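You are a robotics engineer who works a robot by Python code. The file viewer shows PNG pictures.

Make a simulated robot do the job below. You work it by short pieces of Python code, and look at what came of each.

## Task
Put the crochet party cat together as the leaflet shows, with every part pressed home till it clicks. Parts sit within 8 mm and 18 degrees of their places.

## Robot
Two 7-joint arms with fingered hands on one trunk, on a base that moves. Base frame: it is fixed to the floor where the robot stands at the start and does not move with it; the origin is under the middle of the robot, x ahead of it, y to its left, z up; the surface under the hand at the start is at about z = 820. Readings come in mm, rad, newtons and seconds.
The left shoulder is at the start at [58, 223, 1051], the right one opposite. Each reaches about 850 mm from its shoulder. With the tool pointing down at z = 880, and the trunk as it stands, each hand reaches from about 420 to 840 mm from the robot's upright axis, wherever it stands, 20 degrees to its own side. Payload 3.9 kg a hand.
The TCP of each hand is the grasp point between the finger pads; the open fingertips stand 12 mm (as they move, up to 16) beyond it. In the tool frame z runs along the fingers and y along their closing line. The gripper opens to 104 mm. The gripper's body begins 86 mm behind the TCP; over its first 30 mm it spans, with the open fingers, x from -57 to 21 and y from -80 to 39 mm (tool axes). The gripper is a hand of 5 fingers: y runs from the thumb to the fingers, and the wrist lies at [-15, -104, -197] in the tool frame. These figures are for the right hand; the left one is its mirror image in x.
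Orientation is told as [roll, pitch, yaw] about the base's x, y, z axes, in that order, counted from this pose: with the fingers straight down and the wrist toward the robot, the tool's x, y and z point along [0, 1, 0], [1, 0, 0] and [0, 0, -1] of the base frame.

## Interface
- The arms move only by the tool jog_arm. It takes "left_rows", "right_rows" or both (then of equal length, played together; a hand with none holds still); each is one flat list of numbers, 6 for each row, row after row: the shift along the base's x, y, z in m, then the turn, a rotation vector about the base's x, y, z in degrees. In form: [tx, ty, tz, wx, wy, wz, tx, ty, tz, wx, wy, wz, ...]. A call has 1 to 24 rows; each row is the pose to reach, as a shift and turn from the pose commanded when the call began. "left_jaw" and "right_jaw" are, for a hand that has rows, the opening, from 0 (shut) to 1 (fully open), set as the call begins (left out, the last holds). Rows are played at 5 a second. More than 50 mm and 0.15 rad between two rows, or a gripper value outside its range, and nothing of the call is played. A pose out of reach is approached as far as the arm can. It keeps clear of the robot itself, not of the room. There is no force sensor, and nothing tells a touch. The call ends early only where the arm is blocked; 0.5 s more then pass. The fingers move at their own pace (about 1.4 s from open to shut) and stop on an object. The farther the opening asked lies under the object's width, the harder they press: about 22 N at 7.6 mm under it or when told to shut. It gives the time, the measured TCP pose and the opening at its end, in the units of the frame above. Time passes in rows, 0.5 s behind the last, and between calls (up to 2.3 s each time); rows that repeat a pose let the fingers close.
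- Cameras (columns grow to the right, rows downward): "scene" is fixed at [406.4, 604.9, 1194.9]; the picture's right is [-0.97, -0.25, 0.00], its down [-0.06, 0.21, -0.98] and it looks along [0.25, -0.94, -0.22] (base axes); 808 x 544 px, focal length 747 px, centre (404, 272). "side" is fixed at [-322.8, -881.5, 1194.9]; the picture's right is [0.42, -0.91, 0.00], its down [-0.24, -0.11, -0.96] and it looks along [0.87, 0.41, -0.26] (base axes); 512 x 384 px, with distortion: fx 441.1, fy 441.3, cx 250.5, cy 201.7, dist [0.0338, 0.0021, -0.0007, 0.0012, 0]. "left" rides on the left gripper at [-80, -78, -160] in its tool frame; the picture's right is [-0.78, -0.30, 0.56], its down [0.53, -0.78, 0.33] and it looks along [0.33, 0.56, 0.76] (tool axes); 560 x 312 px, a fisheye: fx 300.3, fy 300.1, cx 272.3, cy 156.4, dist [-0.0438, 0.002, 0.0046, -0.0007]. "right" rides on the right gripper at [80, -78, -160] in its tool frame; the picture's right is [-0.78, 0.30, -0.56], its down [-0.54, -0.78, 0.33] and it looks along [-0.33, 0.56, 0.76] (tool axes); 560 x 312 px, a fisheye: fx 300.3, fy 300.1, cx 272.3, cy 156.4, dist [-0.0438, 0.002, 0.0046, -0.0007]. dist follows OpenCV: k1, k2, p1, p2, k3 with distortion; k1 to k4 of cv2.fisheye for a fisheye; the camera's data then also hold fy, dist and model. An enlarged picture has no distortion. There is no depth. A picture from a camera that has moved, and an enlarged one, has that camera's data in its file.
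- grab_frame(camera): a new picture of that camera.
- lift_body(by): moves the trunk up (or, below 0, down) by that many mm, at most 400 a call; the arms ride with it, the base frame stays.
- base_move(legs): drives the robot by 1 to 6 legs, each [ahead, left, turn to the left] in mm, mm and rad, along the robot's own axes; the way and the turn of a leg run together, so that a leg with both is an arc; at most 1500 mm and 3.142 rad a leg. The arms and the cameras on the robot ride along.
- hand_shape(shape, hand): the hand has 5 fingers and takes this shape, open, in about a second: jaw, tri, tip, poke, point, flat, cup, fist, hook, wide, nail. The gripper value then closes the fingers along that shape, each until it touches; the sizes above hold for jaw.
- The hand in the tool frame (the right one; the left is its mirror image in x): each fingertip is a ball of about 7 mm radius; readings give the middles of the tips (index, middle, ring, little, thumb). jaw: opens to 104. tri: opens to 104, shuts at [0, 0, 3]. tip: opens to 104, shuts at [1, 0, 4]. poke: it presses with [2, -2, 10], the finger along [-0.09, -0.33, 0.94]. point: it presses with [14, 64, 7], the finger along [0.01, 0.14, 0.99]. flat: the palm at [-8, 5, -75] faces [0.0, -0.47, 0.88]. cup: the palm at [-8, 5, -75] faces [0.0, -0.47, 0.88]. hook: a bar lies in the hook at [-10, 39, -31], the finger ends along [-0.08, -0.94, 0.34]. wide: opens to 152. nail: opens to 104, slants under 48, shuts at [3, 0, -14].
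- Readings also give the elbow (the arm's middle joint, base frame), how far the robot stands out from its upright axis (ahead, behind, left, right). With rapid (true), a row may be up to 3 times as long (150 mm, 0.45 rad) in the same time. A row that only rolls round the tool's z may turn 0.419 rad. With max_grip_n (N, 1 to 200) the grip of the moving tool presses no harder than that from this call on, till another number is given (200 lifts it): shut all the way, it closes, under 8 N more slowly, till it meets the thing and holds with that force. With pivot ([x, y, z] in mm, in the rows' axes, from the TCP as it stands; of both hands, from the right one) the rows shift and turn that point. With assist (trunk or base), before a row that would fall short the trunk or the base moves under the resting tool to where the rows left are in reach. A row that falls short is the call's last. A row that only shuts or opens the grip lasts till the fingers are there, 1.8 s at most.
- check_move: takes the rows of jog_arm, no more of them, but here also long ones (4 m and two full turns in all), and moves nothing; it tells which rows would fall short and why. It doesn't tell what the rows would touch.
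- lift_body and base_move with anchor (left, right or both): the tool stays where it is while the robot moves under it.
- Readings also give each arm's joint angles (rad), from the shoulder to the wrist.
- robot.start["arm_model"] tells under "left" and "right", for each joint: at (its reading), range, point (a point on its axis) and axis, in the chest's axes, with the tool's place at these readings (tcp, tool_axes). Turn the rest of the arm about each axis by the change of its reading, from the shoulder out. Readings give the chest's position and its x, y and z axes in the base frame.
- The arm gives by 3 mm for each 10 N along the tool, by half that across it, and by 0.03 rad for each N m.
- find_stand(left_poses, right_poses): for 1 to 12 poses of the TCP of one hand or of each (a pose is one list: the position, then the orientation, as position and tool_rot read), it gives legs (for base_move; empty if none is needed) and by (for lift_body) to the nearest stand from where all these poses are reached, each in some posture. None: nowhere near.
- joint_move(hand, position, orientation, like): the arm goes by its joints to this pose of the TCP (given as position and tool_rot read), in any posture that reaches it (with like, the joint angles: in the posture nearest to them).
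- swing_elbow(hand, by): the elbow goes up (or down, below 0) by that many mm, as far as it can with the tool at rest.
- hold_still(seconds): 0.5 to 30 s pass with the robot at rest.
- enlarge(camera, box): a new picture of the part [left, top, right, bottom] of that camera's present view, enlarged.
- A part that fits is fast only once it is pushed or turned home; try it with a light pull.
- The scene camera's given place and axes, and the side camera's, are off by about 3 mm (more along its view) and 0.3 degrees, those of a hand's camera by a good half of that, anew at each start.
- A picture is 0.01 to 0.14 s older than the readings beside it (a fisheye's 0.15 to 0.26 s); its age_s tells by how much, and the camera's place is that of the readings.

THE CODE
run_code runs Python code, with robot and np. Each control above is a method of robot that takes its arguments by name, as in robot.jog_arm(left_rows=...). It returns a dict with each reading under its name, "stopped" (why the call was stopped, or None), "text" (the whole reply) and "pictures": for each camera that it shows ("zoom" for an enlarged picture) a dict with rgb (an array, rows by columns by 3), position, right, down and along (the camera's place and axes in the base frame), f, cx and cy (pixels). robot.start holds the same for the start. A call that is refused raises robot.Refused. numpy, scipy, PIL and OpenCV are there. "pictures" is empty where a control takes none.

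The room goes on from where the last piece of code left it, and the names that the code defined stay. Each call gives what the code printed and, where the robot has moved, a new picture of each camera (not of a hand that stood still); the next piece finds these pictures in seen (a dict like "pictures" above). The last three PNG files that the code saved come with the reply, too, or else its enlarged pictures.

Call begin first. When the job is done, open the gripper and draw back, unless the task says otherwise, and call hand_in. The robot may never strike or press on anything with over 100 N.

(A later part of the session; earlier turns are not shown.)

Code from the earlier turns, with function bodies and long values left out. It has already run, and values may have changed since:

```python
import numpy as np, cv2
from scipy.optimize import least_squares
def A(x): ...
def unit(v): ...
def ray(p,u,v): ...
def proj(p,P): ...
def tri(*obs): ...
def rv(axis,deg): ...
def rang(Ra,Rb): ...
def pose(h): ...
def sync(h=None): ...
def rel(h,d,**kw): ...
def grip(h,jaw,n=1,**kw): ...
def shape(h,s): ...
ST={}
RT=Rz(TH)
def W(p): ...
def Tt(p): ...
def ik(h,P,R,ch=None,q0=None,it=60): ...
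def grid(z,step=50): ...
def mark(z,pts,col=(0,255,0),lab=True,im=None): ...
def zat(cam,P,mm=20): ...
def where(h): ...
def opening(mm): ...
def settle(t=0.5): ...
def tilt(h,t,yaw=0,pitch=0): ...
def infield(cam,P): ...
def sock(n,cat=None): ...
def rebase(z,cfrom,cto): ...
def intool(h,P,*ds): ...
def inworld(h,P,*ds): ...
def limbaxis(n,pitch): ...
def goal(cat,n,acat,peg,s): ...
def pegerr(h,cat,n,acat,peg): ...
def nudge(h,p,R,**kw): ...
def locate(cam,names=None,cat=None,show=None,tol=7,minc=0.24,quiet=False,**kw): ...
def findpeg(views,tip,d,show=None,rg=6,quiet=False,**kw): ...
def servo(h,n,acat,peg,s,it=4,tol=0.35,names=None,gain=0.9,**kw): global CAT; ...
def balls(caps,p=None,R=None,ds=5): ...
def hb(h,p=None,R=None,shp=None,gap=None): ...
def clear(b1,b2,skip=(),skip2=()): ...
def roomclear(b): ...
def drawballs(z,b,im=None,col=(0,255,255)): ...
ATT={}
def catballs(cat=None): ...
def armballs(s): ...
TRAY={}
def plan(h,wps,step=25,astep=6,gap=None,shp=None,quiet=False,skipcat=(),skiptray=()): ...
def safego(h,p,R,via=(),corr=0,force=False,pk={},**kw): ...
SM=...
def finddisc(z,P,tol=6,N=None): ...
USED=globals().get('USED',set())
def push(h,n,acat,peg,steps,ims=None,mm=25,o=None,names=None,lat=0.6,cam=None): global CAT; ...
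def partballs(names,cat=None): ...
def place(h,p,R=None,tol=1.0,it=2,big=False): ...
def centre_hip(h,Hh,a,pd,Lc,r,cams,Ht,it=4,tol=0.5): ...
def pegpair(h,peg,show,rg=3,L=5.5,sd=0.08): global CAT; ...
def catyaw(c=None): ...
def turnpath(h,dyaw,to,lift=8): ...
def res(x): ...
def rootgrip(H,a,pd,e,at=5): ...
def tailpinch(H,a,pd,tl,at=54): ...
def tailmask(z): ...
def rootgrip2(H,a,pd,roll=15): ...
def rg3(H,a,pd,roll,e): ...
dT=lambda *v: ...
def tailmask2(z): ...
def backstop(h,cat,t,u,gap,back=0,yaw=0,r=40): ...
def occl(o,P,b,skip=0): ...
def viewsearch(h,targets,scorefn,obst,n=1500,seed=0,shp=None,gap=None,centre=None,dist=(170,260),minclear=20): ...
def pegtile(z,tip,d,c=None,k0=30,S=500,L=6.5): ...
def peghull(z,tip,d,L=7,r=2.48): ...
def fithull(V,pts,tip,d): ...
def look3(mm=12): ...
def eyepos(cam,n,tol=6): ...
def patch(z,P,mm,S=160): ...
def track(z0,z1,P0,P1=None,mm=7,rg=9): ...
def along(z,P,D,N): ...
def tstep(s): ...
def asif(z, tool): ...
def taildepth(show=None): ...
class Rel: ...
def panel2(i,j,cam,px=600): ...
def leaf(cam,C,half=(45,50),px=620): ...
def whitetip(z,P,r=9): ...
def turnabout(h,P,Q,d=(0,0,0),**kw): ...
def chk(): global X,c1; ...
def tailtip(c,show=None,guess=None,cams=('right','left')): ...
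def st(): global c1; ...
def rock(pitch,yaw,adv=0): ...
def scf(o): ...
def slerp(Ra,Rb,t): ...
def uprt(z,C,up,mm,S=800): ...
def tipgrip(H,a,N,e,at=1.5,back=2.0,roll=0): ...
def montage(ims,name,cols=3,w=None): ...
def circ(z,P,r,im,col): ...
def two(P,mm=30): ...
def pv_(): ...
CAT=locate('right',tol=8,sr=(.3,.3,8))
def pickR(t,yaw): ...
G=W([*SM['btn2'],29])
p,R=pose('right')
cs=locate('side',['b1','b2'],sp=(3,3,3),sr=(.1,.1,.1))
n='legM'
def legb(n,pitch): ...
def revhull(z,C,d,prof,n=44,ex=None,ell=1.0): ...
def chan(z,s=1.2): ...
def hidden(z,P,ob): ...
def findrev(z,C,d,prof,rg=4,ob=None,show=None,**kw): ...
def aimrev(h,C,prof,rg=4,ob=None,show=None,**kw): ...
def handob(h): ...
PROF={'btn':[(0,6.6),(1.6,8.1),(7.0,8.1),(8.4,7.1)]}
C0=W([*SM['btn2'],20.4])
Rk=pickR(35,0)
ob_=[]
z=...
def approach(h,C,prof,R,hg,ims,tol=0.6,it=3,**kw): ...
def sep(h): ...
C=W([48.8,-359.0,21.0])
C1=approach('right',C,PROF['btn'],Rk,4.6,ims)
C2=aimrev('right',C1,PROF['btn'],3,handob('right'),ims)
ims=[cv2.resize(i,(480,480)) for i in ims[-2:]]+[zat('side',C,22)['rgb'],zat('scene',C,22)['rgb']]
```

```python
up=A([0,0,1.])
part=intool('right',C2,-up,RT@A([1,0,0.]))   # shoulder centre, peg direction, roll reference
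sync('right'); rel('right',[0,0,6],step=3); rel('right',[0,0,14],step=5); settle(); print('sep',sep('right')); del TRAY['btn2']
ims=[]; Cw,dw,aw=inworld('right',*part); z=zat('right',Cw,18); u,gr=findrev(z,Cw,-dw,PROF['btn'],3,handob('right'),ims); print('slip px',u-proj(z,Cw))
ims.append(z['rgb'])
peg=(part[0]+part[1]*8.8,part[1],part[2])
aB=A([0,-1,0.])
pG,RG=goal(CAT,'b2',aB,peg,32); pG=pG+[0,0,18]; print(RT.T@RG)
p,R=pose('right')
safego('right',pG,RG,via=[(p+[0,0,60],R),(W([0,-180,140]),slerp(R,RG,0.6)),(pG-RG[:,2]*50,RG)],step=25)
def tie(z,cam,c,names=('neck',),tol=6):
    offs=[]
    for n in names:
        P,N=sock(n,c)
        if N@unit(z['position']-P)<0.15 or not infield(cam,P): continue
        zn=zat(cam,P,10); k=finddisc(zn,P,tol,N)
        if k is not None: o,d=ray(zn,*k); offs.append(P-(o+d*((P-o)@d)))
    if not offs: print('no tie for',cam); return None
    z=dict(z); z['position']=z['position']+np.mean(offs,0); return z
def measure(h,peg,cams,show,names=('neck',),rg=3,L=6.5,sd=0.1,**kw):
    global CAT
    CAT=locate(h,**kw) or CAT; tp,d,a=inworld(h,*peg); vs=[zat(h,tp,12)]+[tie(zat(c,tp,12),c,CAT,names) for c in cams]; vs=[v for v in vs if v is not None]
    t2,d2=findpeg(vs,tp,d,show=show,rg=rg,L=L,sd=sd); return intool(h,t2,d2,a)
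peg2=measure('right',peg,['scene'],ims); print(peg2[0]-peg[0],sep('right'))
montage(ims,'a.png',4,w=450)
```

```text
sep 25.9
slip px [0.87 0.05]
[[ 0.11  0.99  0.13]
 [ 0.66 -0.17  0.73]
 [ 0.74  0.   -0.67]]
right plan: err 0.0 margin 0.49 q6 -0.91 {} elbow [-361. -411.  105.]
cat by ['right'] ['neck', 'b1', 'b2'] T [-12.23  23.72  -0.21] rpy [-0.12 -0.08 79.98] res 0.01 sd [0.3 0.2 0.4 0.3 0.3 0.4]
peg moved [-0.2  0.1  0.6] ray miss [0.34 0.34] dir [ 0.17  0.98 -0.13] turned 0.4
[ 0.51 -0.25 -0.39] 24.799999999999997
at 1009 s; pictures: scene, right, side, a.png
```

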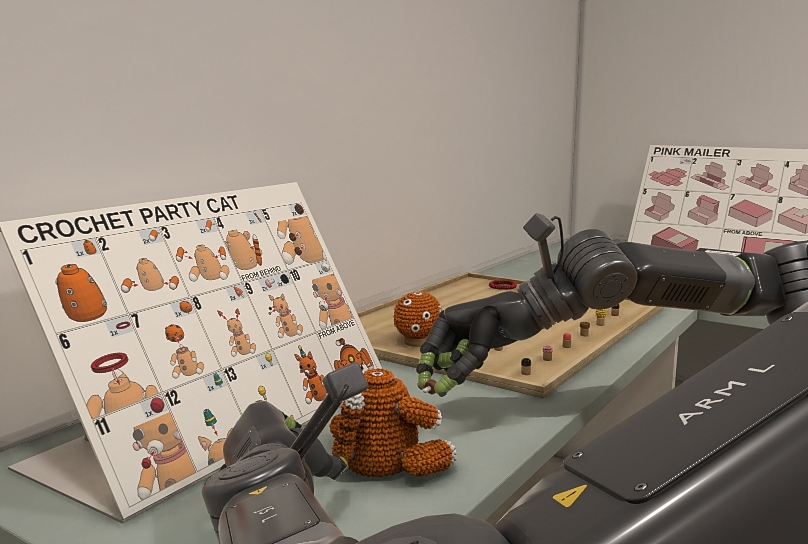

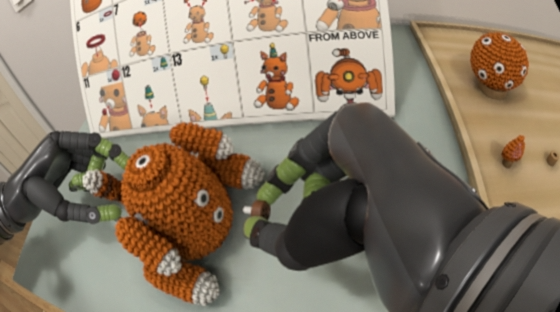

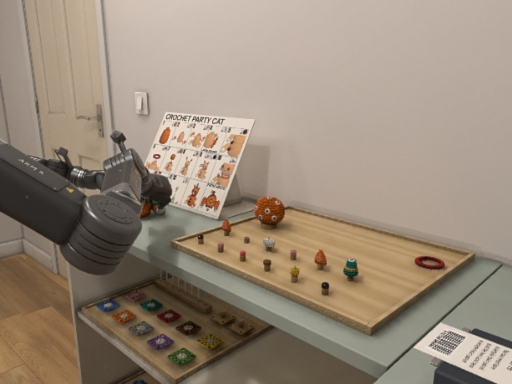

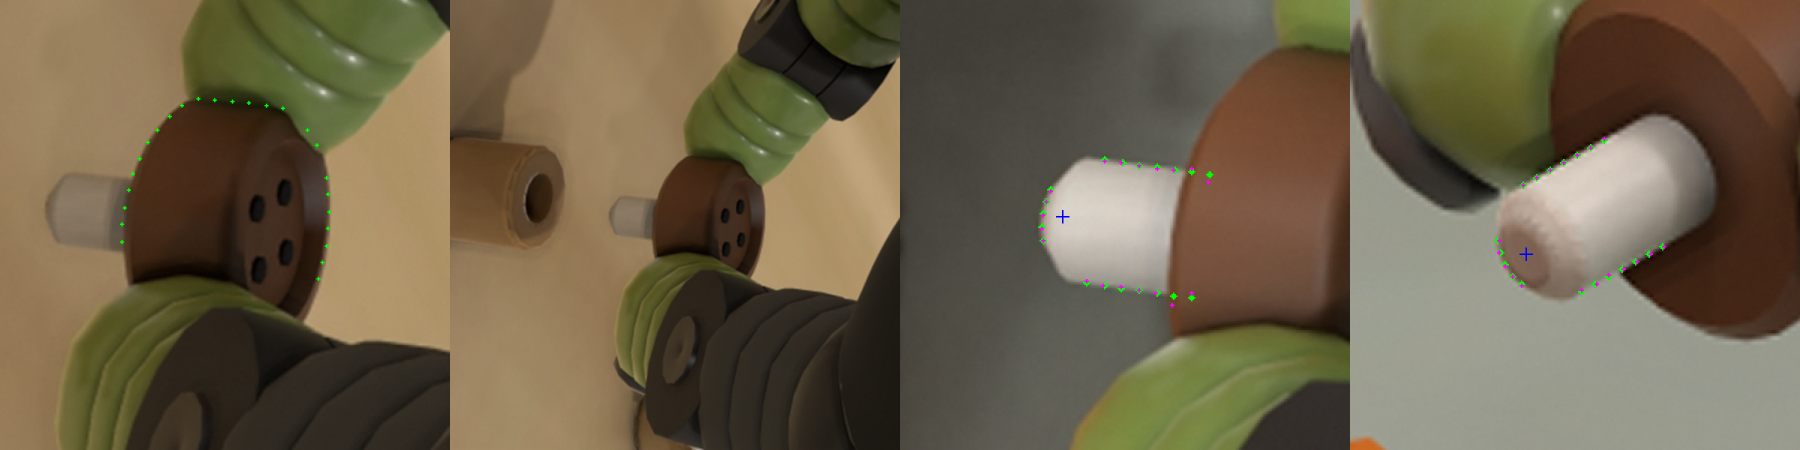

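```python
peg=((peg2[0]*0.75+peg[0]*0.25),peg2[1],peg2[2])
def bstop(h,cat,t,u,gap,back=0,r=40,dy=0):
    """V of thumb and index on the far side; thumb counted 1.5 mm fatter"""
    s=1 if h=='right' else -1; R=tilt(h,t,catyaw(cat)-90); x=np.sqrt((r+7.5)**2-(gap/2+7)**2)+back
    return cat[0]+cat[1]@[-s*x,dy,u]-R[:,2]*3.5,R
for t in (55,65,75):
    for gap in (50,58):
        p,R=bstop('left',CAT,t,48,gap,r=38.8); b=hb('left',p,R,'tip',gap); s=ik('left',p,R)
        print(t,gap,clear(b,catballs(),('f0t','tht')),clear(b,partballs(['tail'])),clear(b,partballs(['armP','armM','legP','legM'])),roomclear(b)['table'],roomclear(armballs(s))['table'],round(s['marg'],2))
```

```text
55 50 (-0.8, 'f1', 'tail') (-0.8, 'f1', 'tail') (24.3, 'f0t', 'legM') (28.4, 'f3') (102.7, 'fore') 0.37
55 58 (-3.6, 'f1', 'tail') (-3.6, 'f1', 'tail') (19.3, 'f0t', 'legM') (28.4, 'f3') (102.7, 'fore') 0.37
65 50 (-0.7, 'f1', 'tail') (-0.7, 'f1', 'tail') (24.3, 'f0t', 'legM') (17.7, 'f3') (71.1, 'fore') 0.56
65 58 (-4.0, 'f1', 'tail') (-4.0, 'f1', 'tail') (19.3, 'f0t', 'legM') (17.7, 'f3') (71.1, 'fore') 0.56
75 50 (-1.2, 'f1', 'tail') (-1.2, 'f1', 'tail') (24.3, 'f0t', 'legM') (7.6, 'f3') (37.3, 'fore') 0.75
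75 58 (-4.8, 'f1', 'tail') (-4.8, 'f1', 'tail') (19.3, 'f0t', 'legM') (7.6, 'f3') (37.3, 'fore') 0.74
at 1009 s; pictures: none, as the robot has not moved
```

```python
for shp in ('tri','jaw'):
  for t in (45,55,65):
    for gap,u in ((46,50),(50,58)):
        p,R=bstop('left',CAT,t,u,gap,r=38); p=p+R[:,0]*3.5; b=hb('left',p,R,shp,gap); s=ik('left',p,R)
        print(shp,t,gap,u,clear(b,catballs(),(),('tail',)),clear(b,partballs(['tail'])),clear(b,partballs(['armP','armM','legP','legM'])),roomclear(b)['table'],round(s['marg'],2))
```

```text
tri 45 46 50 (-1.8, 'f0t', 'body') (2.6, 'th', 'tail') (22.9, 'f0t', 'armM') (33.7, 'f1t') 0.2
tri 45 50 58 (-0.5, 'f0t', 'body') (0.8, 'th', 'tail') (16.6, 'f0t', 'armM') (41.7, 'f1t') 0.19
tri 55 46 50 (-1.2, 'f0t', 'body') (4.6, 'th', 'tail') (23.1, 'f0t', 'armM') (27.5, 'f3') 0.37
tri 55 50 58 (0.1, 'f0t', 'body') (3.1, 'th', 'tail') (17.0, 'f0t', 'armM') (35.5, 'f3') 0.35
tri 65 46 50 (-0.5, 'f0t', 'body') (5.7, 'th', 'tail') (23.4, 'f0t', 'armM') (16.5, 'f3') 0.57
tri 65 50 58 (0.8, 'f0t', 'body') (4.8, 'th', 'tail') (17.4, 'f0t', 'armM') (24.5, 'f3') 0.55
jaw 45 46 50 (-0.4, 'f0t', 'body') (2.6, 'th', 'tail') (25.2, 'f0t', 'armM') (22.7, 'f2t') 0.2
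jaw 45 50 58 (0.4, 'f0t', 'body') (0.8, 'th', 'tail') (18.9, 'f0t', 'armM') (30.7, 'f2t') 0.19
jaw 55 46 50 (-0.1, 'f0t', 'body') (4.6, 'th', 'tail') (25.3, 'f0t', 'armM') (15.1, 'f3t') 0.37
jaw 55 50 58 (0.7, 'f0t', 'body') (3.1, 'th', 'tail') (19.0, 'f0t', 'armM') (23.1, 'f3t') 0.35
jaw 65 46 50 (0.2, 'f0t', 'body') (5.7, 'th', 'tail') (25.5, 'f0t', 'armM') (8.2, 'f3t') 0.57
jaw 65 50 58 (1.0, 'f0t', 'body') (4.8, 'th', 'tail') (19.2, 'f0t', 'armM') (16.2, 'f3t') 0.55
at 1009 s; pictures: none, as the robot has not moved
```

```python
Ns=sock('tail')[1]; sync('left')
pS,RS=bstop('left',CAT,62,50,49,back=5,r=38,dy=1.5); pS=pS+RS[:,0]*3.5
rel('left',Ns*25+[0,0,15]); shape('left','tri'); grip('left',opening(49),n=3,max_grip_n=200)
safego('left',pS+Ns*45,RS,step=20)
k=eyepos('left','neck'); zl_=zat('left',sock('neck')[0],10); print(k-sock('neck')[0] if k is not None else None)
plan('left',[(pS,RS)]); place('left',pS+Ns*15,RS); place('left',pS,RS)
cr=locate('right')
ims=[]
for c in ('left','right','scene'):
    z=zat(c,sock('tail')[0]+[0,0,25],50); ims.append(drawballs(z,hb('left')) if c!='left' else drawballs(z,partballs(['tail'])))
montage(ims,'a.png',3)
```

```text
left plan: err 0.0 margin 0.54 q6 0.44 {'table': (19.8, 'f3'), 'cat': (23.6, 'tht', 'tail')} elbow [-295.  432.  288.]
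[-1.38 -0.93 -0.  ]
left plan: err 0.0 margin 0.53 q6 0.36 {'table': (19.8, 'f3'), 'cat': (1.6, 'f0t', 'body')} elbow [-286.  421.  281.]
cat by ['right'] ['neck', 'b1', 'b2'] T [-12.55  23.82  -0.03] rpy [ 0.05 -0.16 80.06] res 0.00 sd [0.3 0.2 0.4 0.3 0.3 0.4]
at 1020 s; pictures: scene, left, side, a.png
```

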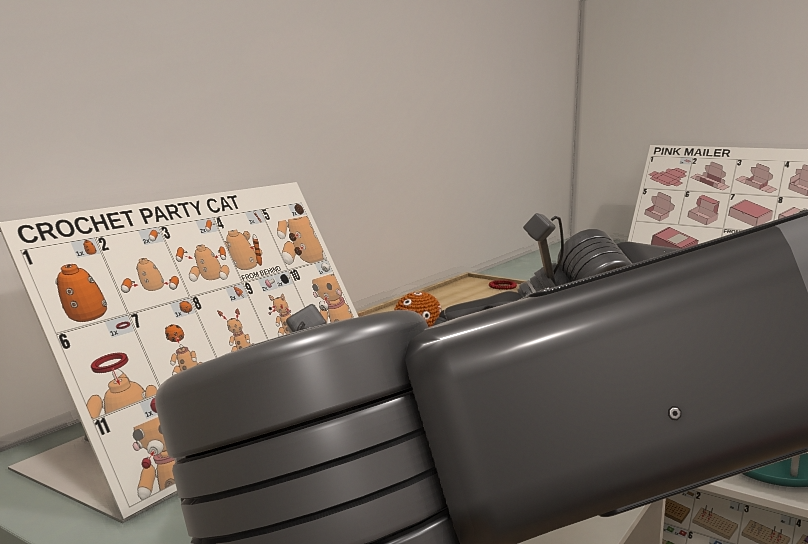

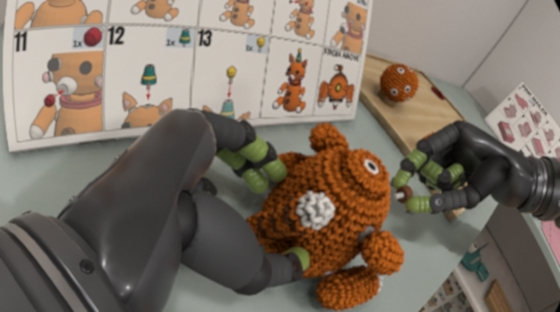

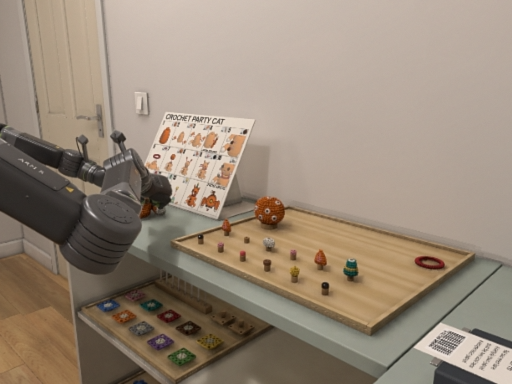

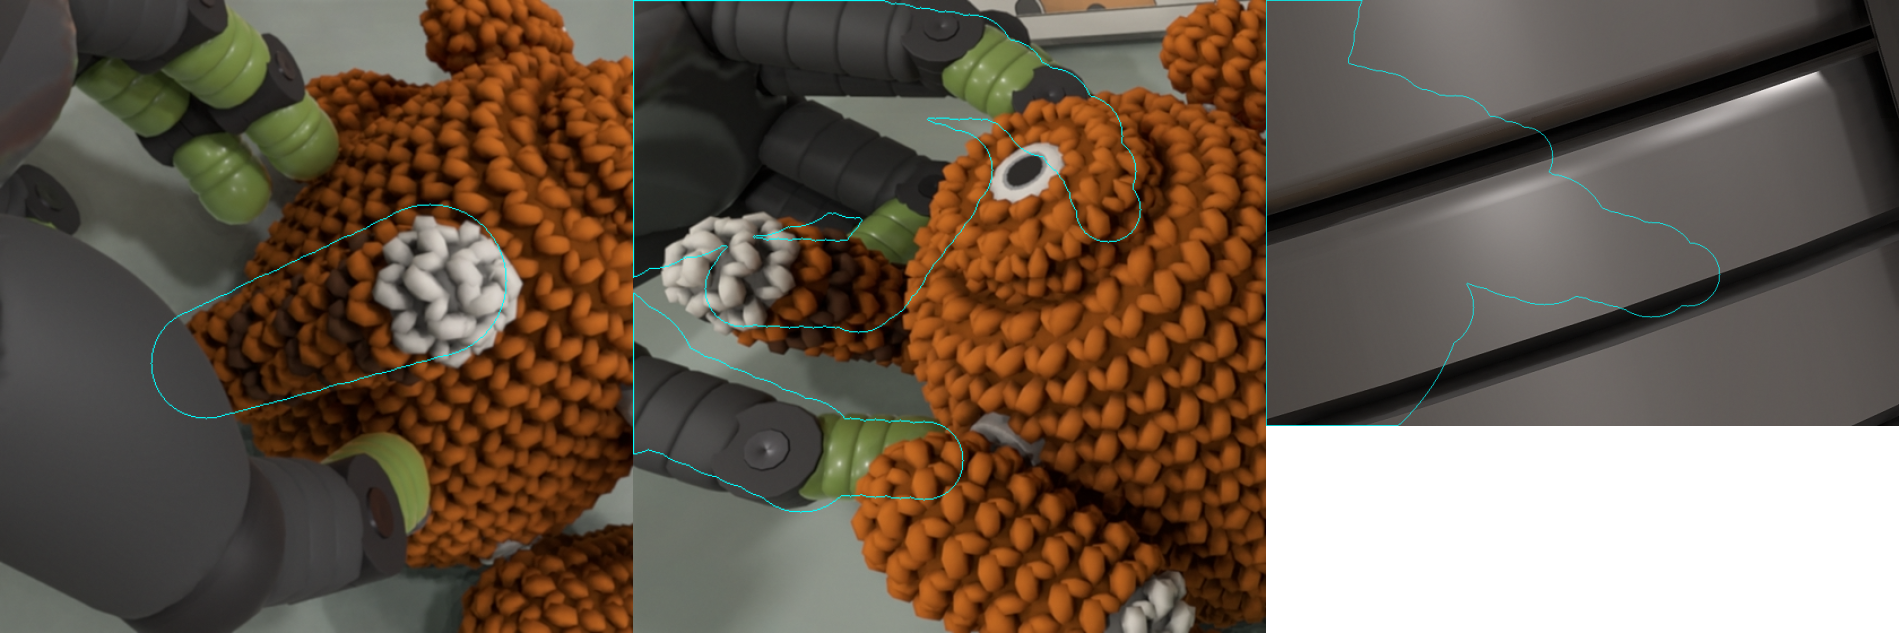

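```python
rel('left',-Ns*4,step=2); settle(); ims=[]
peg3=measure('right',peg,['left'],ims); print(peg3[0]-peg[0])
peg=((peg3[0]+peg[0])/2,unit(peg3[1]+peg[1]),peg[2])
pG,RG=goal(CAT,'b2',aB,peg,12); plan('right',[(pG,RG)]); pH,RH=goal(CAT,'b2',aB,peg,-8.8); print(clear(handob('right') if 0 else hb('right',pH,RH),catballs()))
place('right',pG,RG,it=0)
c=servo('right','b2',aB,peg,2.5)
ims.append(zat('right',sock('b2')[0],18)['rgb']); montage(ims,'a.png',3,w=500)
```

```text
cat by ['right'] ['neck', 'b1', 'b2'] T [-12.15  23.29  -0.01] rpy [-0.22 -0.13 79.35] res 0.00 sd [0.3 0.2 0.4 0.3 0.3 0.4]
peg moved [-1.7 -0.9  1.8] ray miss [0.16 0.16] dir [ 0.07  1.   -0.03] turned 8.1
[ 0.5  -1.53 -2.07]
right plan: err 0.0 margin 0.62 q6 -0.91 {'table': (37.7, 'f3'), 'cat': (21.7, 'tht', 'body')} elbow [-353. -388.   95.]
(1.7, 'tht', 'body')
cat by ['right'] ['neck', 'b2'] T [-14.28  22.39  -0.7 ] rpy [-0.22 -0.47 78.74] res 0.00 sd [1.  0.4 1.  0.8 0.9 1.6]
  tip: out 13.48, across 0.30 0.31; tilt 0.6 roll 0.3
  tip: out 1.78, across 0.75 -0.10; tilt 1.2 roll 0.0
  tip: out 2.61, across -0.93 -0.06; tilt 0.9 roll 0.6
  tip: out 2.54, across -1.05 -0.07; tilt 1.0 roll 0.8
  tip: out 2.80, across 1.06 0.43; tilt 0.8 roll 0.3
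at 1028 s; pictures: scene, right, side, a.png
```

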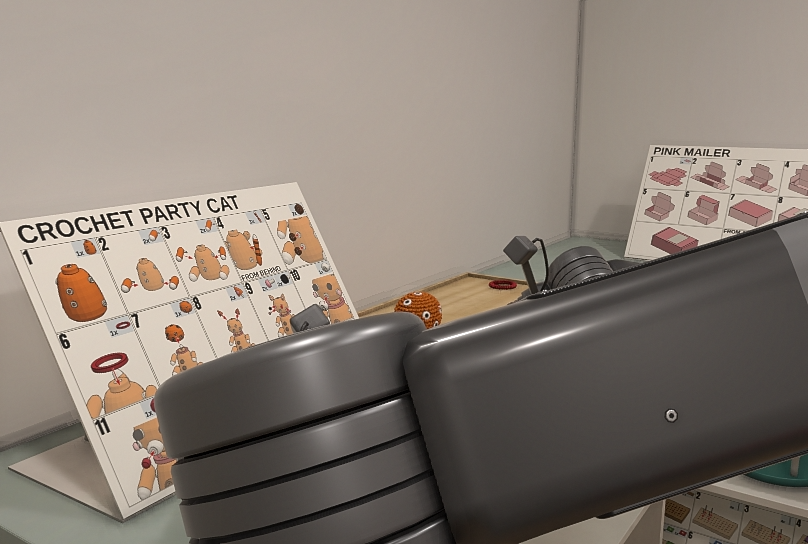

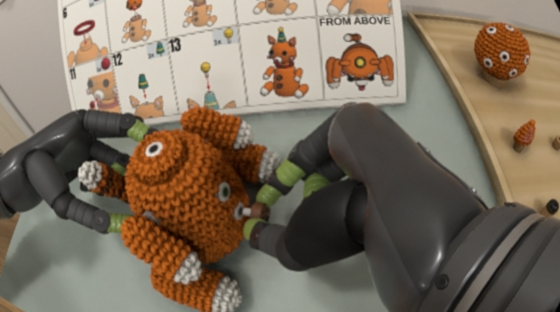

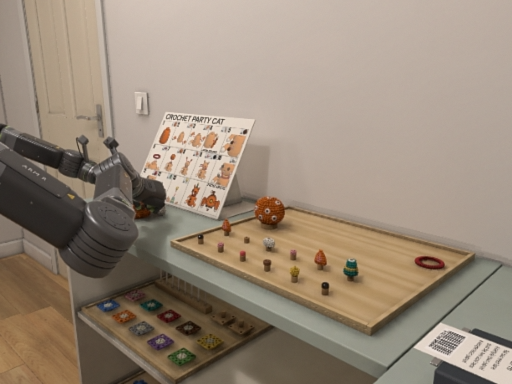

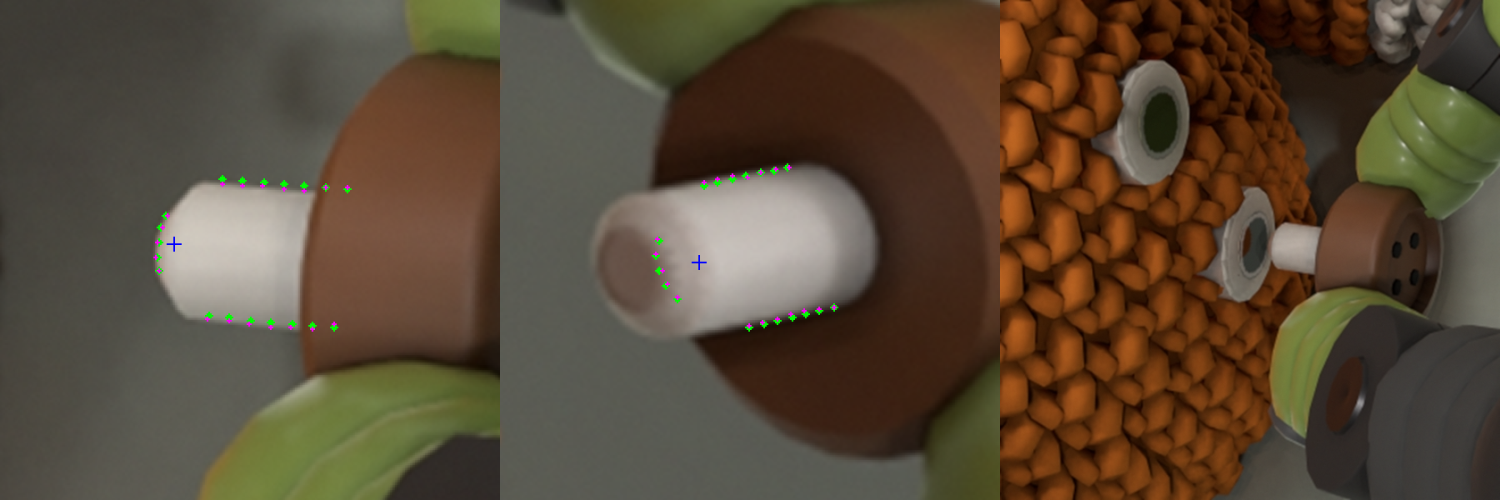

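```python
peg=(peg2[0]*0.75+(part[0]+part[1]*8.8)*0.25,unit(peg2[1]+part[1]),peg2[2])
ims=[]
for n in ('b1','b2','neck'):
    P,N=sock(n); z=zat('right',P,10); k=finddisc(z,P,7,N); print(n,k,N@unit(z['position']-P),proj(z,P))
    ims.append(mark(z,[proj(z,P)]+([k] if k is not None else [])))
montage(ims,'a.png',3)
```

```text
b1 [281.68 277.82] 0.577720809000023 [281.57 277.84]
b2 [281.43 278.64] 0.44906051575615097 [281.23 278.11]
neck [284.66 281.12] 0.632593443971523 [284.88 280.92]
at 1028 s; pictures: a.png
```

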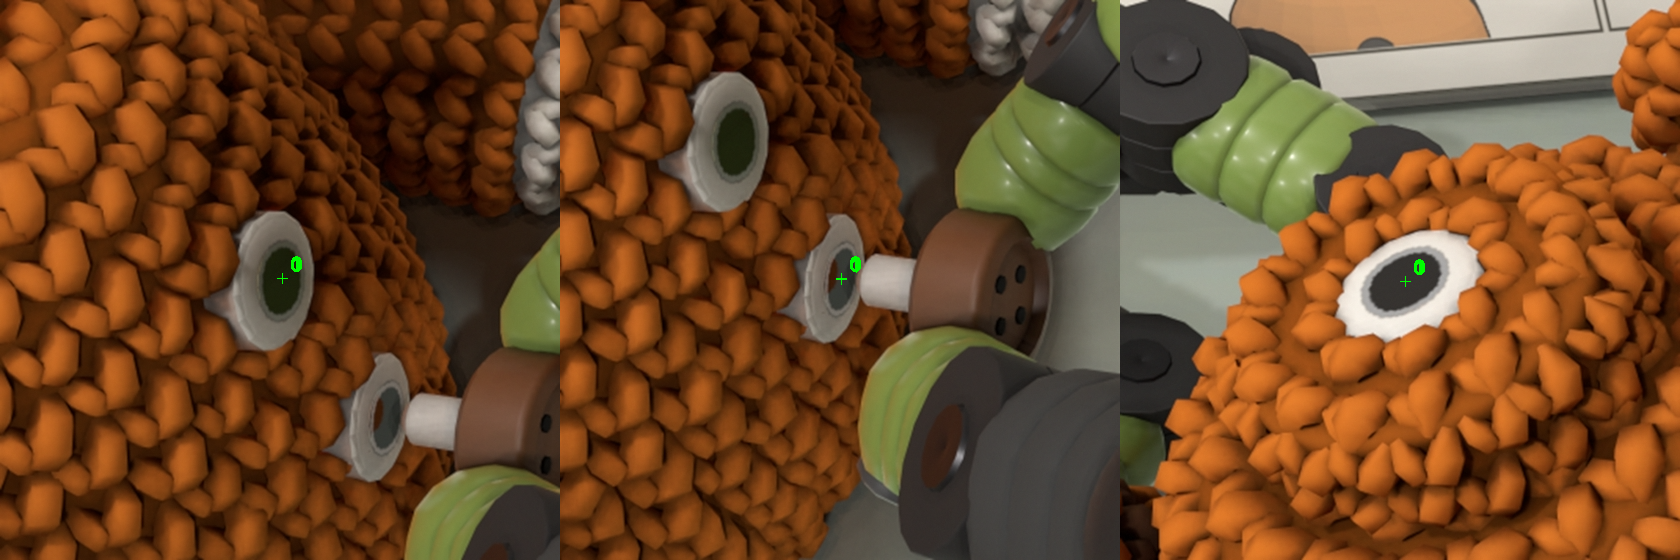

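```python
def servo2(h,n,acat,peg,s,it=5,tol=0.5,**kw):
    global CAT
    for k in range(it+1):
        settle(); c=locate(h,quiet=True,**kw)
        if c is None: raise RuntimeError('cat not seen')
        CAT=c; p,R=goal(c,n,acat,peg,s); e=pegerr(h,c,n,acat,peg); q,Q=pose(h)
        if (np.hypot(e[1],e[2])<tol and abs(e[0]-s)<1.2 and rang(R,Q)<1.8) or k==it: return e
        if rang(R,Q)<1.5: R=Q; p=sock(n,c)[0]+sock(n,c)[1]*s-Q@peg[0]
        if np.linalg.norm(p-q)>25 or rang(R,Q)>12: raise RuntimeError('implausible')
        if np.linalg.norm(p-q)<2: p=q+(p-q)*0.65
        nudge(h,p,R,step=6)
servo2('right','b2',aB,peg,3.0); sync(); ims=[]
es=push('right','b2',aB,peg,[1.5,1.5,2,2,2.5,2.5],ims,mm=18,lat=0.4)
montage(ims,'a.png',3)
```

```text
tip: out 2.23, across 1.97 -0.33; tilt 4.6 roll 0.3
  tip: out 3.20, across 0.21 0.71; tilt 1.2 roll -0.6
  tip: out 3.24, across 0.12 0.50; tilt 1.2 roll -0.6
  tip: out 3.18, across 0.05 0.61; tilt 1.3 roll -0.7
  tip: out 3.27, across 0.06 0.62; tilt 1.3 roll -0.7
  tip: out 3.28, across 0.16 -0.62; tilt 1.4 roll -0.8
step 1.5 lag -1.2 other 0.0 gap 10.3  tip: out 2.53, across -0.52 -0.59; tilt 1.3 roll -0.7
step 1.5 lag -2.9 other 0.1 gap 10.3  tip: out -0.31, across -0.55 -0.36; tilt 1.2 roll -0.7
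step 2.0 lag -1.0 other -0.1 gap 10.3  tip: out -1.22, across -0.20 0.77; tilt 1.3 roll -0.7
step 2.0 lag -2.4 other 0.1 gap 10.3  tip: out -4.02, across 1.39 -0.75; tilt 1.7 roll -0.6
step 2.5 lag -1.9 other -0.1 gap 10.9  tip: out -5.76, across 1.07 -0.35; tilt 1.6 roll -0.7
step 2.5 lag -1.7 other 0.0 gap 10.4  tip: out -8.10, across 0.57 0.18; tilt 1.5 roll -0.7
at 1039 s; pictures: scene, right, side, a.png
```

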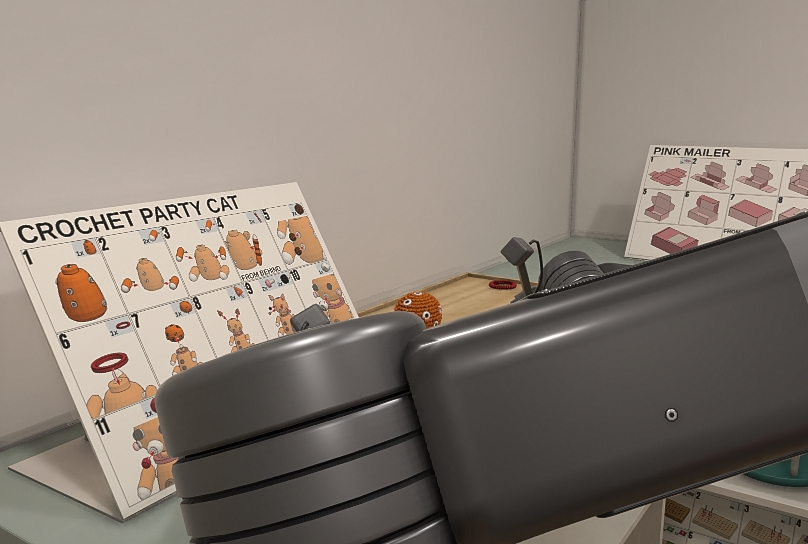

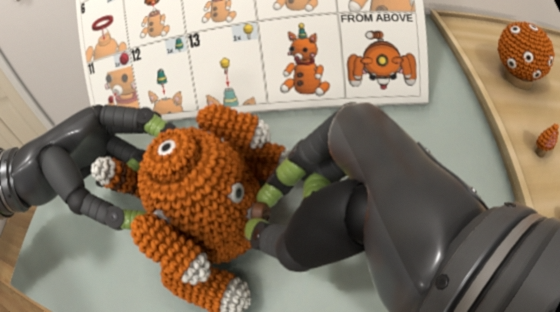

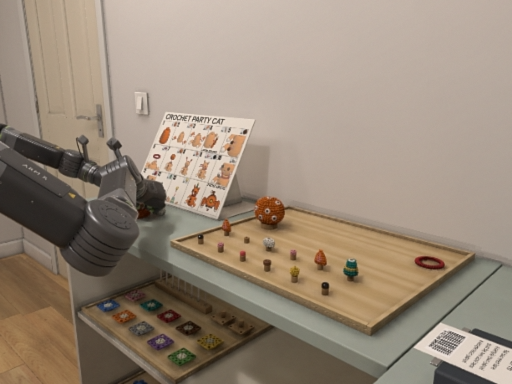

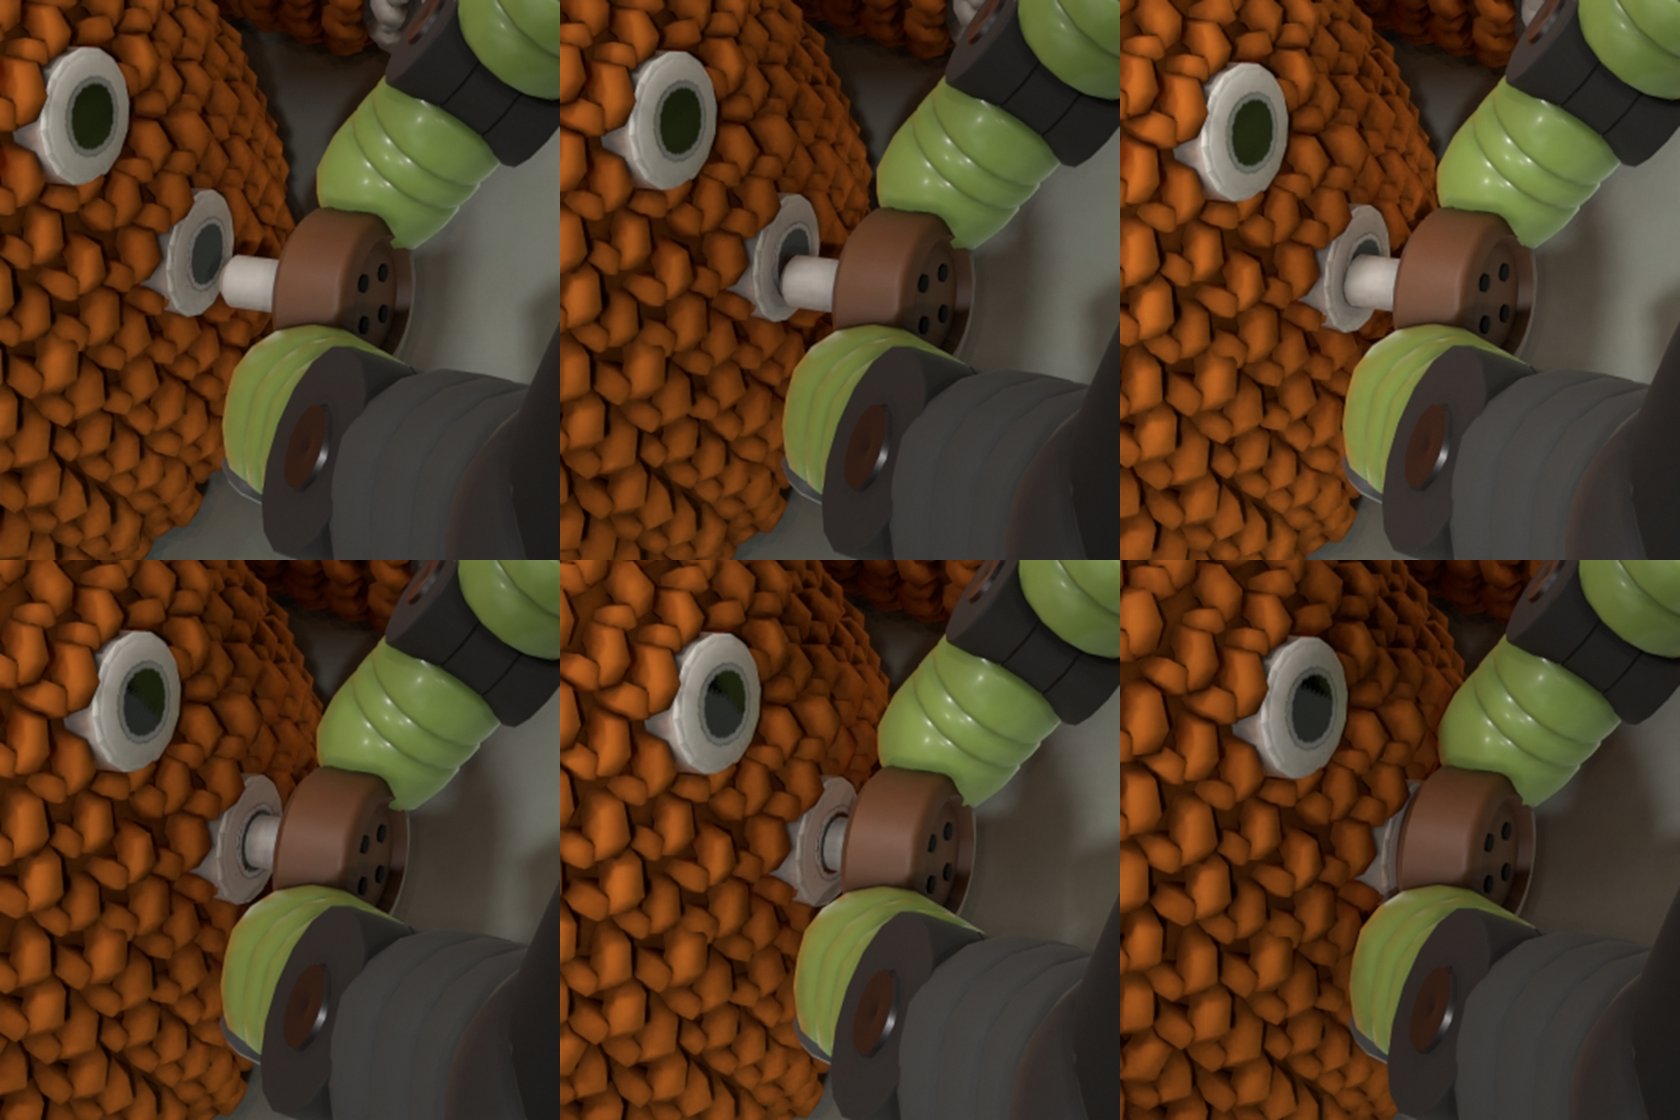

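```python
ims=[]
es=push('right','b2',aB,peg,[2,2,2],ims,mm=18,lat=0.0)
def facepatch(z,C,N,ex,mm=7,S=281):
    e1=unit(ex-N*(ex@N)); e2=np.cross(e1,N); g=np.linspace(-mm,mm,S); X_,Y_=np.meshgrid(g,g)
    uv=proj(z,C+X_.reshape(-1,1)*e1+Y_.reshape(-1,1)*e2).astype(np.float32).reshape(S,S,2); return cv2.remap(z['rgb'],uv[...,0],uv[...,1],cv2.INTER_CUBIC)
def btnface(n):
    global CAT
    CAT=locate('right',quiet=True) or CAT; P,N=sock(n); C=P+N*7.3; im=facepatch(zat('right',C,12),C,N,CAT[1]@aB)
    im=np.clip(im*2.0,0,255).astype(np.uint8); cv2.line(im,(140,0),(140,280),(0,255,0),1); cv2.line(im,(0,140),(280,140),(0,255,0),1); return im
Pn,Nn=sock('b2'); rel('right',Nn*4); settle()
f0=btnface('b2'); grip('right',0.0,n=1,max_grip_n=5)
turnabout('right',Pn,rv(Nn,12),astep=3); settle(); f1=btnface('b2'); i1=zat('right',Pn+Nn*4,18)['rgb']
turnabout('right',Pn,rv(Nn,-12),astep=3); settle(); f2=btnface('b2')
print(Tt(CAT[0]),catyaw())
montage(ims[-1:]+[i1,f0,f1,f2],'a.png',5,w=380)
```

```text
step 2.0 lag -1.5 other 0.3 gap 10.7  tip: out -8.34, across 0.94 0.31; tilt 1.4 roll -0.6
step 2.0 lag -0.9 other 1.6 gap 10.7  tip: out -8.30, across 0.88 0.24; tilt 1.0 roll -0.6
step 2.0 lag 0.7 other 1.6 gap 10.7  tip: out -8.50, across 1.02 0.24; tilt 0.6 roll -0.6
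[-16.08  24.72  -0.97] 80.47161179014671
at 1048 s; pictures: scene, side, a.png
```

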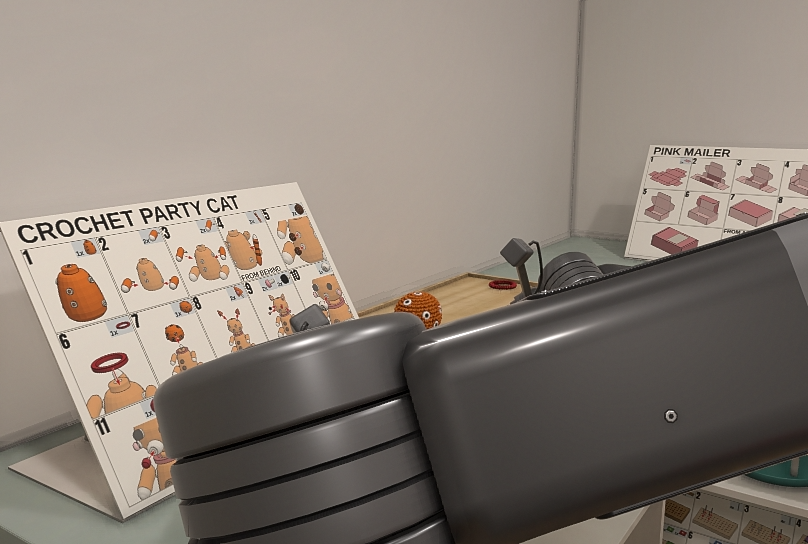

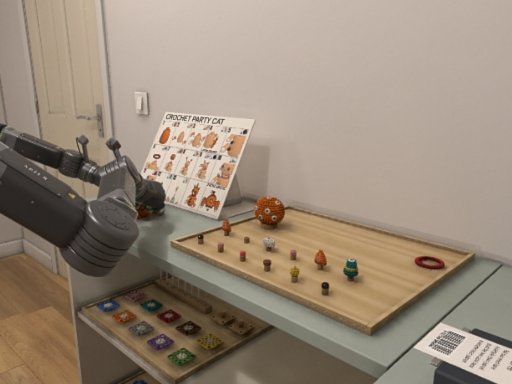

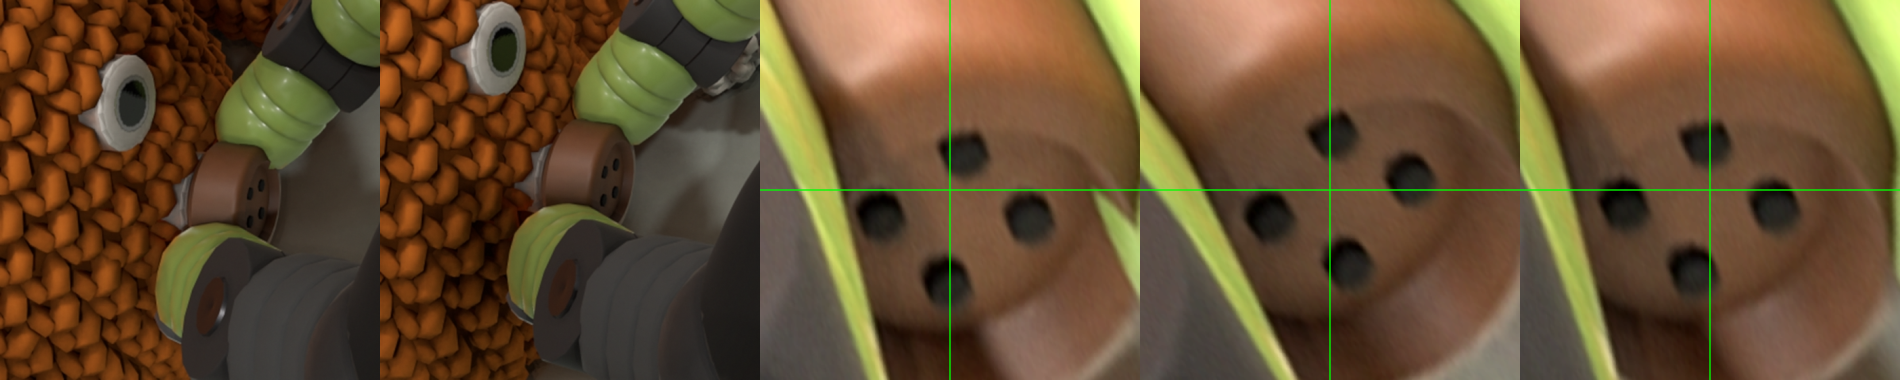

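```python
ims=[]; c0=CAT
es=push('right','b2',aB,peg,[-2.5,-2.5,-2],ims,mm=14,lat=0.0); print(Tt(CAT[0])-Tt(c0[0]))
montage(ims,'a.png',3)
```

```text
step -2.5 lag -0.5 other 1.9 gap 12.1  tip: out -7.70, across 0.78 -0.51; tilt 1.5 roll -0.9
step -2.5 lag -2.5 other 1.9 gap 12.1  tip: out -6.66, across 0.86 -0.61; tilt 1.6 roll -1.0
step -2.0 lag -2.7 other 1.8 gap 12.1  tip: out -4.92, across 0.91 -0.90; tilt 1.5 roll -1.0
[-0.59 -1.95  0.69]
at 1052 s; pictures: scene, right, side, a.png
```

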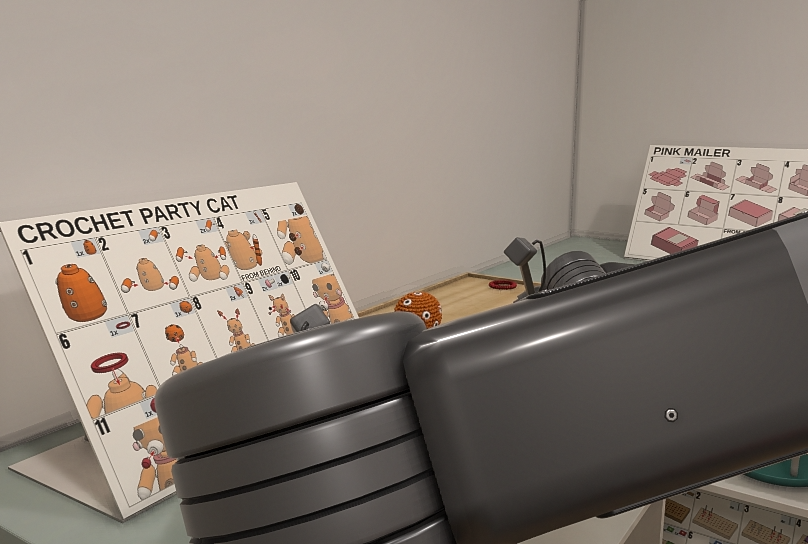

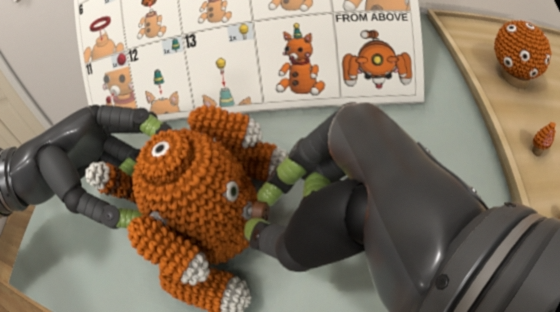

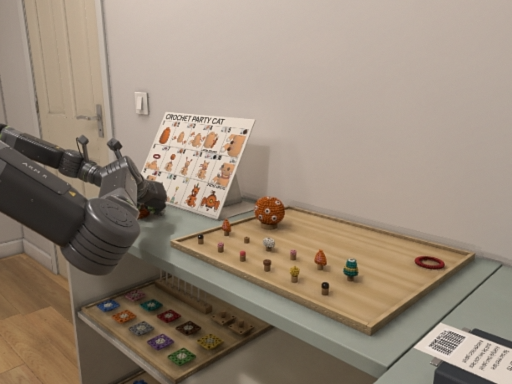

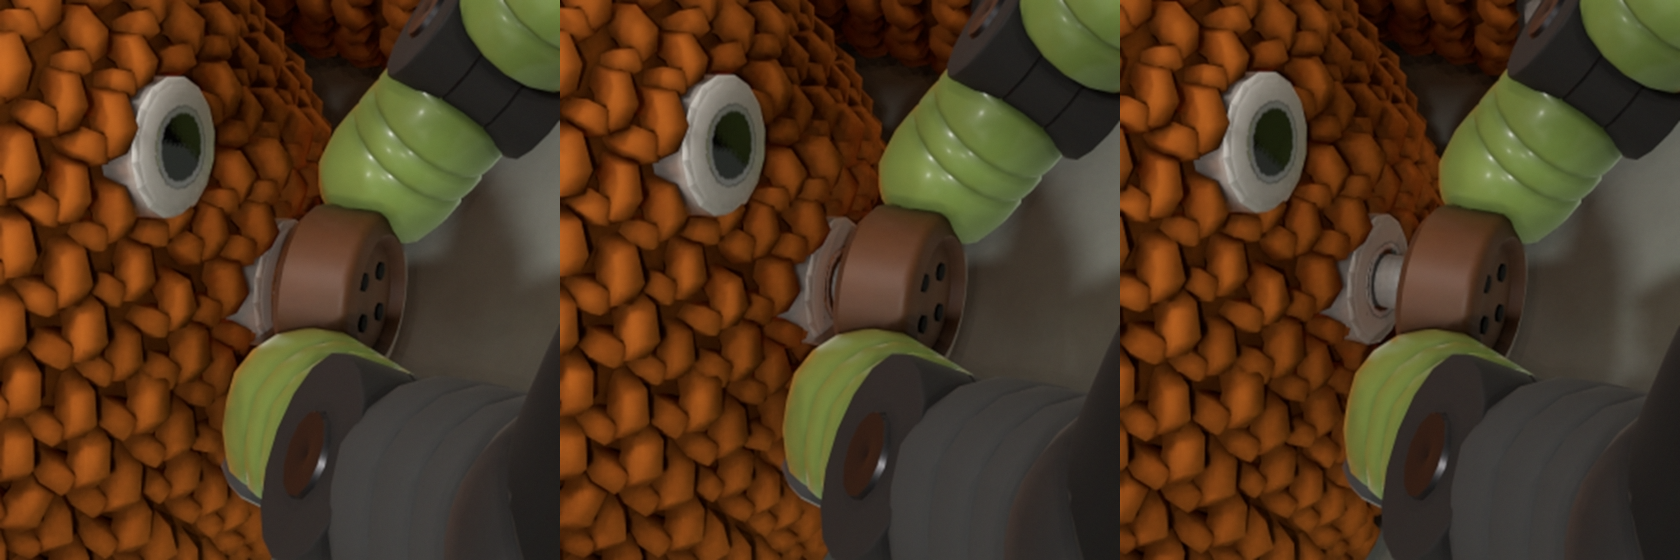

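```python
es=push('right','b2',aB,peg,[2.5,2.5,2],None,lat=0.3)
grip('right',opening(30),n=3); Pn,Nn=sock('b2'); rel('right',Nn*22,step=6); settle()
def standoff(h,n,prof,ims=None,s0=1.0,**kw):
    global CAT
    CAT=locate(h,quiet=True) or CAT; P,N=sock(n); C=P+N*s0; z=zat(h,C+N*4,max(r for _,r in prof)+8); u,gr=findrev(z,C,N,prof,2.5,handob(h),ims,**kw)
    o,v=ray(z,*u); D=o+v*((C-o)@v)-C; s=along(z,C,D,N); side=D@unit(np.cross(v,N)); print('  stand-off %.2f, sideways %.2f'%(s0+s,side)); return s0+s
USED.add('b2'); ims=[]; standoff('right','b2',PROF['btn'],ims)
def fingerpose(h,n,height,R,back):
    P,N=sock(n); ft=A(ST[h+'_fingertips'][0])*[0,1,0]+[0,0,3.8]; return P+N*(height+7+back)-R@ft
grip('right',opening(8),n=3,max_grip_n=200); settle()
RP=pose('right')[1]; place('right',fingerpose('right','b2',8.5,RP,5),RP); CAT=locate('right'); place('right',fingerpose('right','b2',8.5,RP,2.5),RP,it=1)
ims.append(zat('right',Pn+Nn*8,20)['rgb']); montage(ims,'a.png',2,w=560)
```

```text
step 2.5 lag -2.5 other 1.8 gap 12.4  tip: out -7.16, across 0.62 -0.63; tilt 1.0 roll -0.9
step 2.5 lag -2.7 other 1.6 gap 12.4  tip: out -8.92, across 0.12 -0.06; tilt 1.4 roll -1.0
step 2.0 lag -2.5 other 2.2 gap 12.4  tip: out -9.33, across 0.07 0.31; tilt 2.0 roll -1.1
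  stand-off -0.06, sideways 0.40
cat by ['right'] ['neck', 'b1'] T [-16.13  23.44   0.19] rpy [ 0.09  0.04 81.34] res 0.00 sd [0.7 0.5 0.5 1.  1.  1.2]
at 1066 s; pictures: scene, right, side, a.png
```

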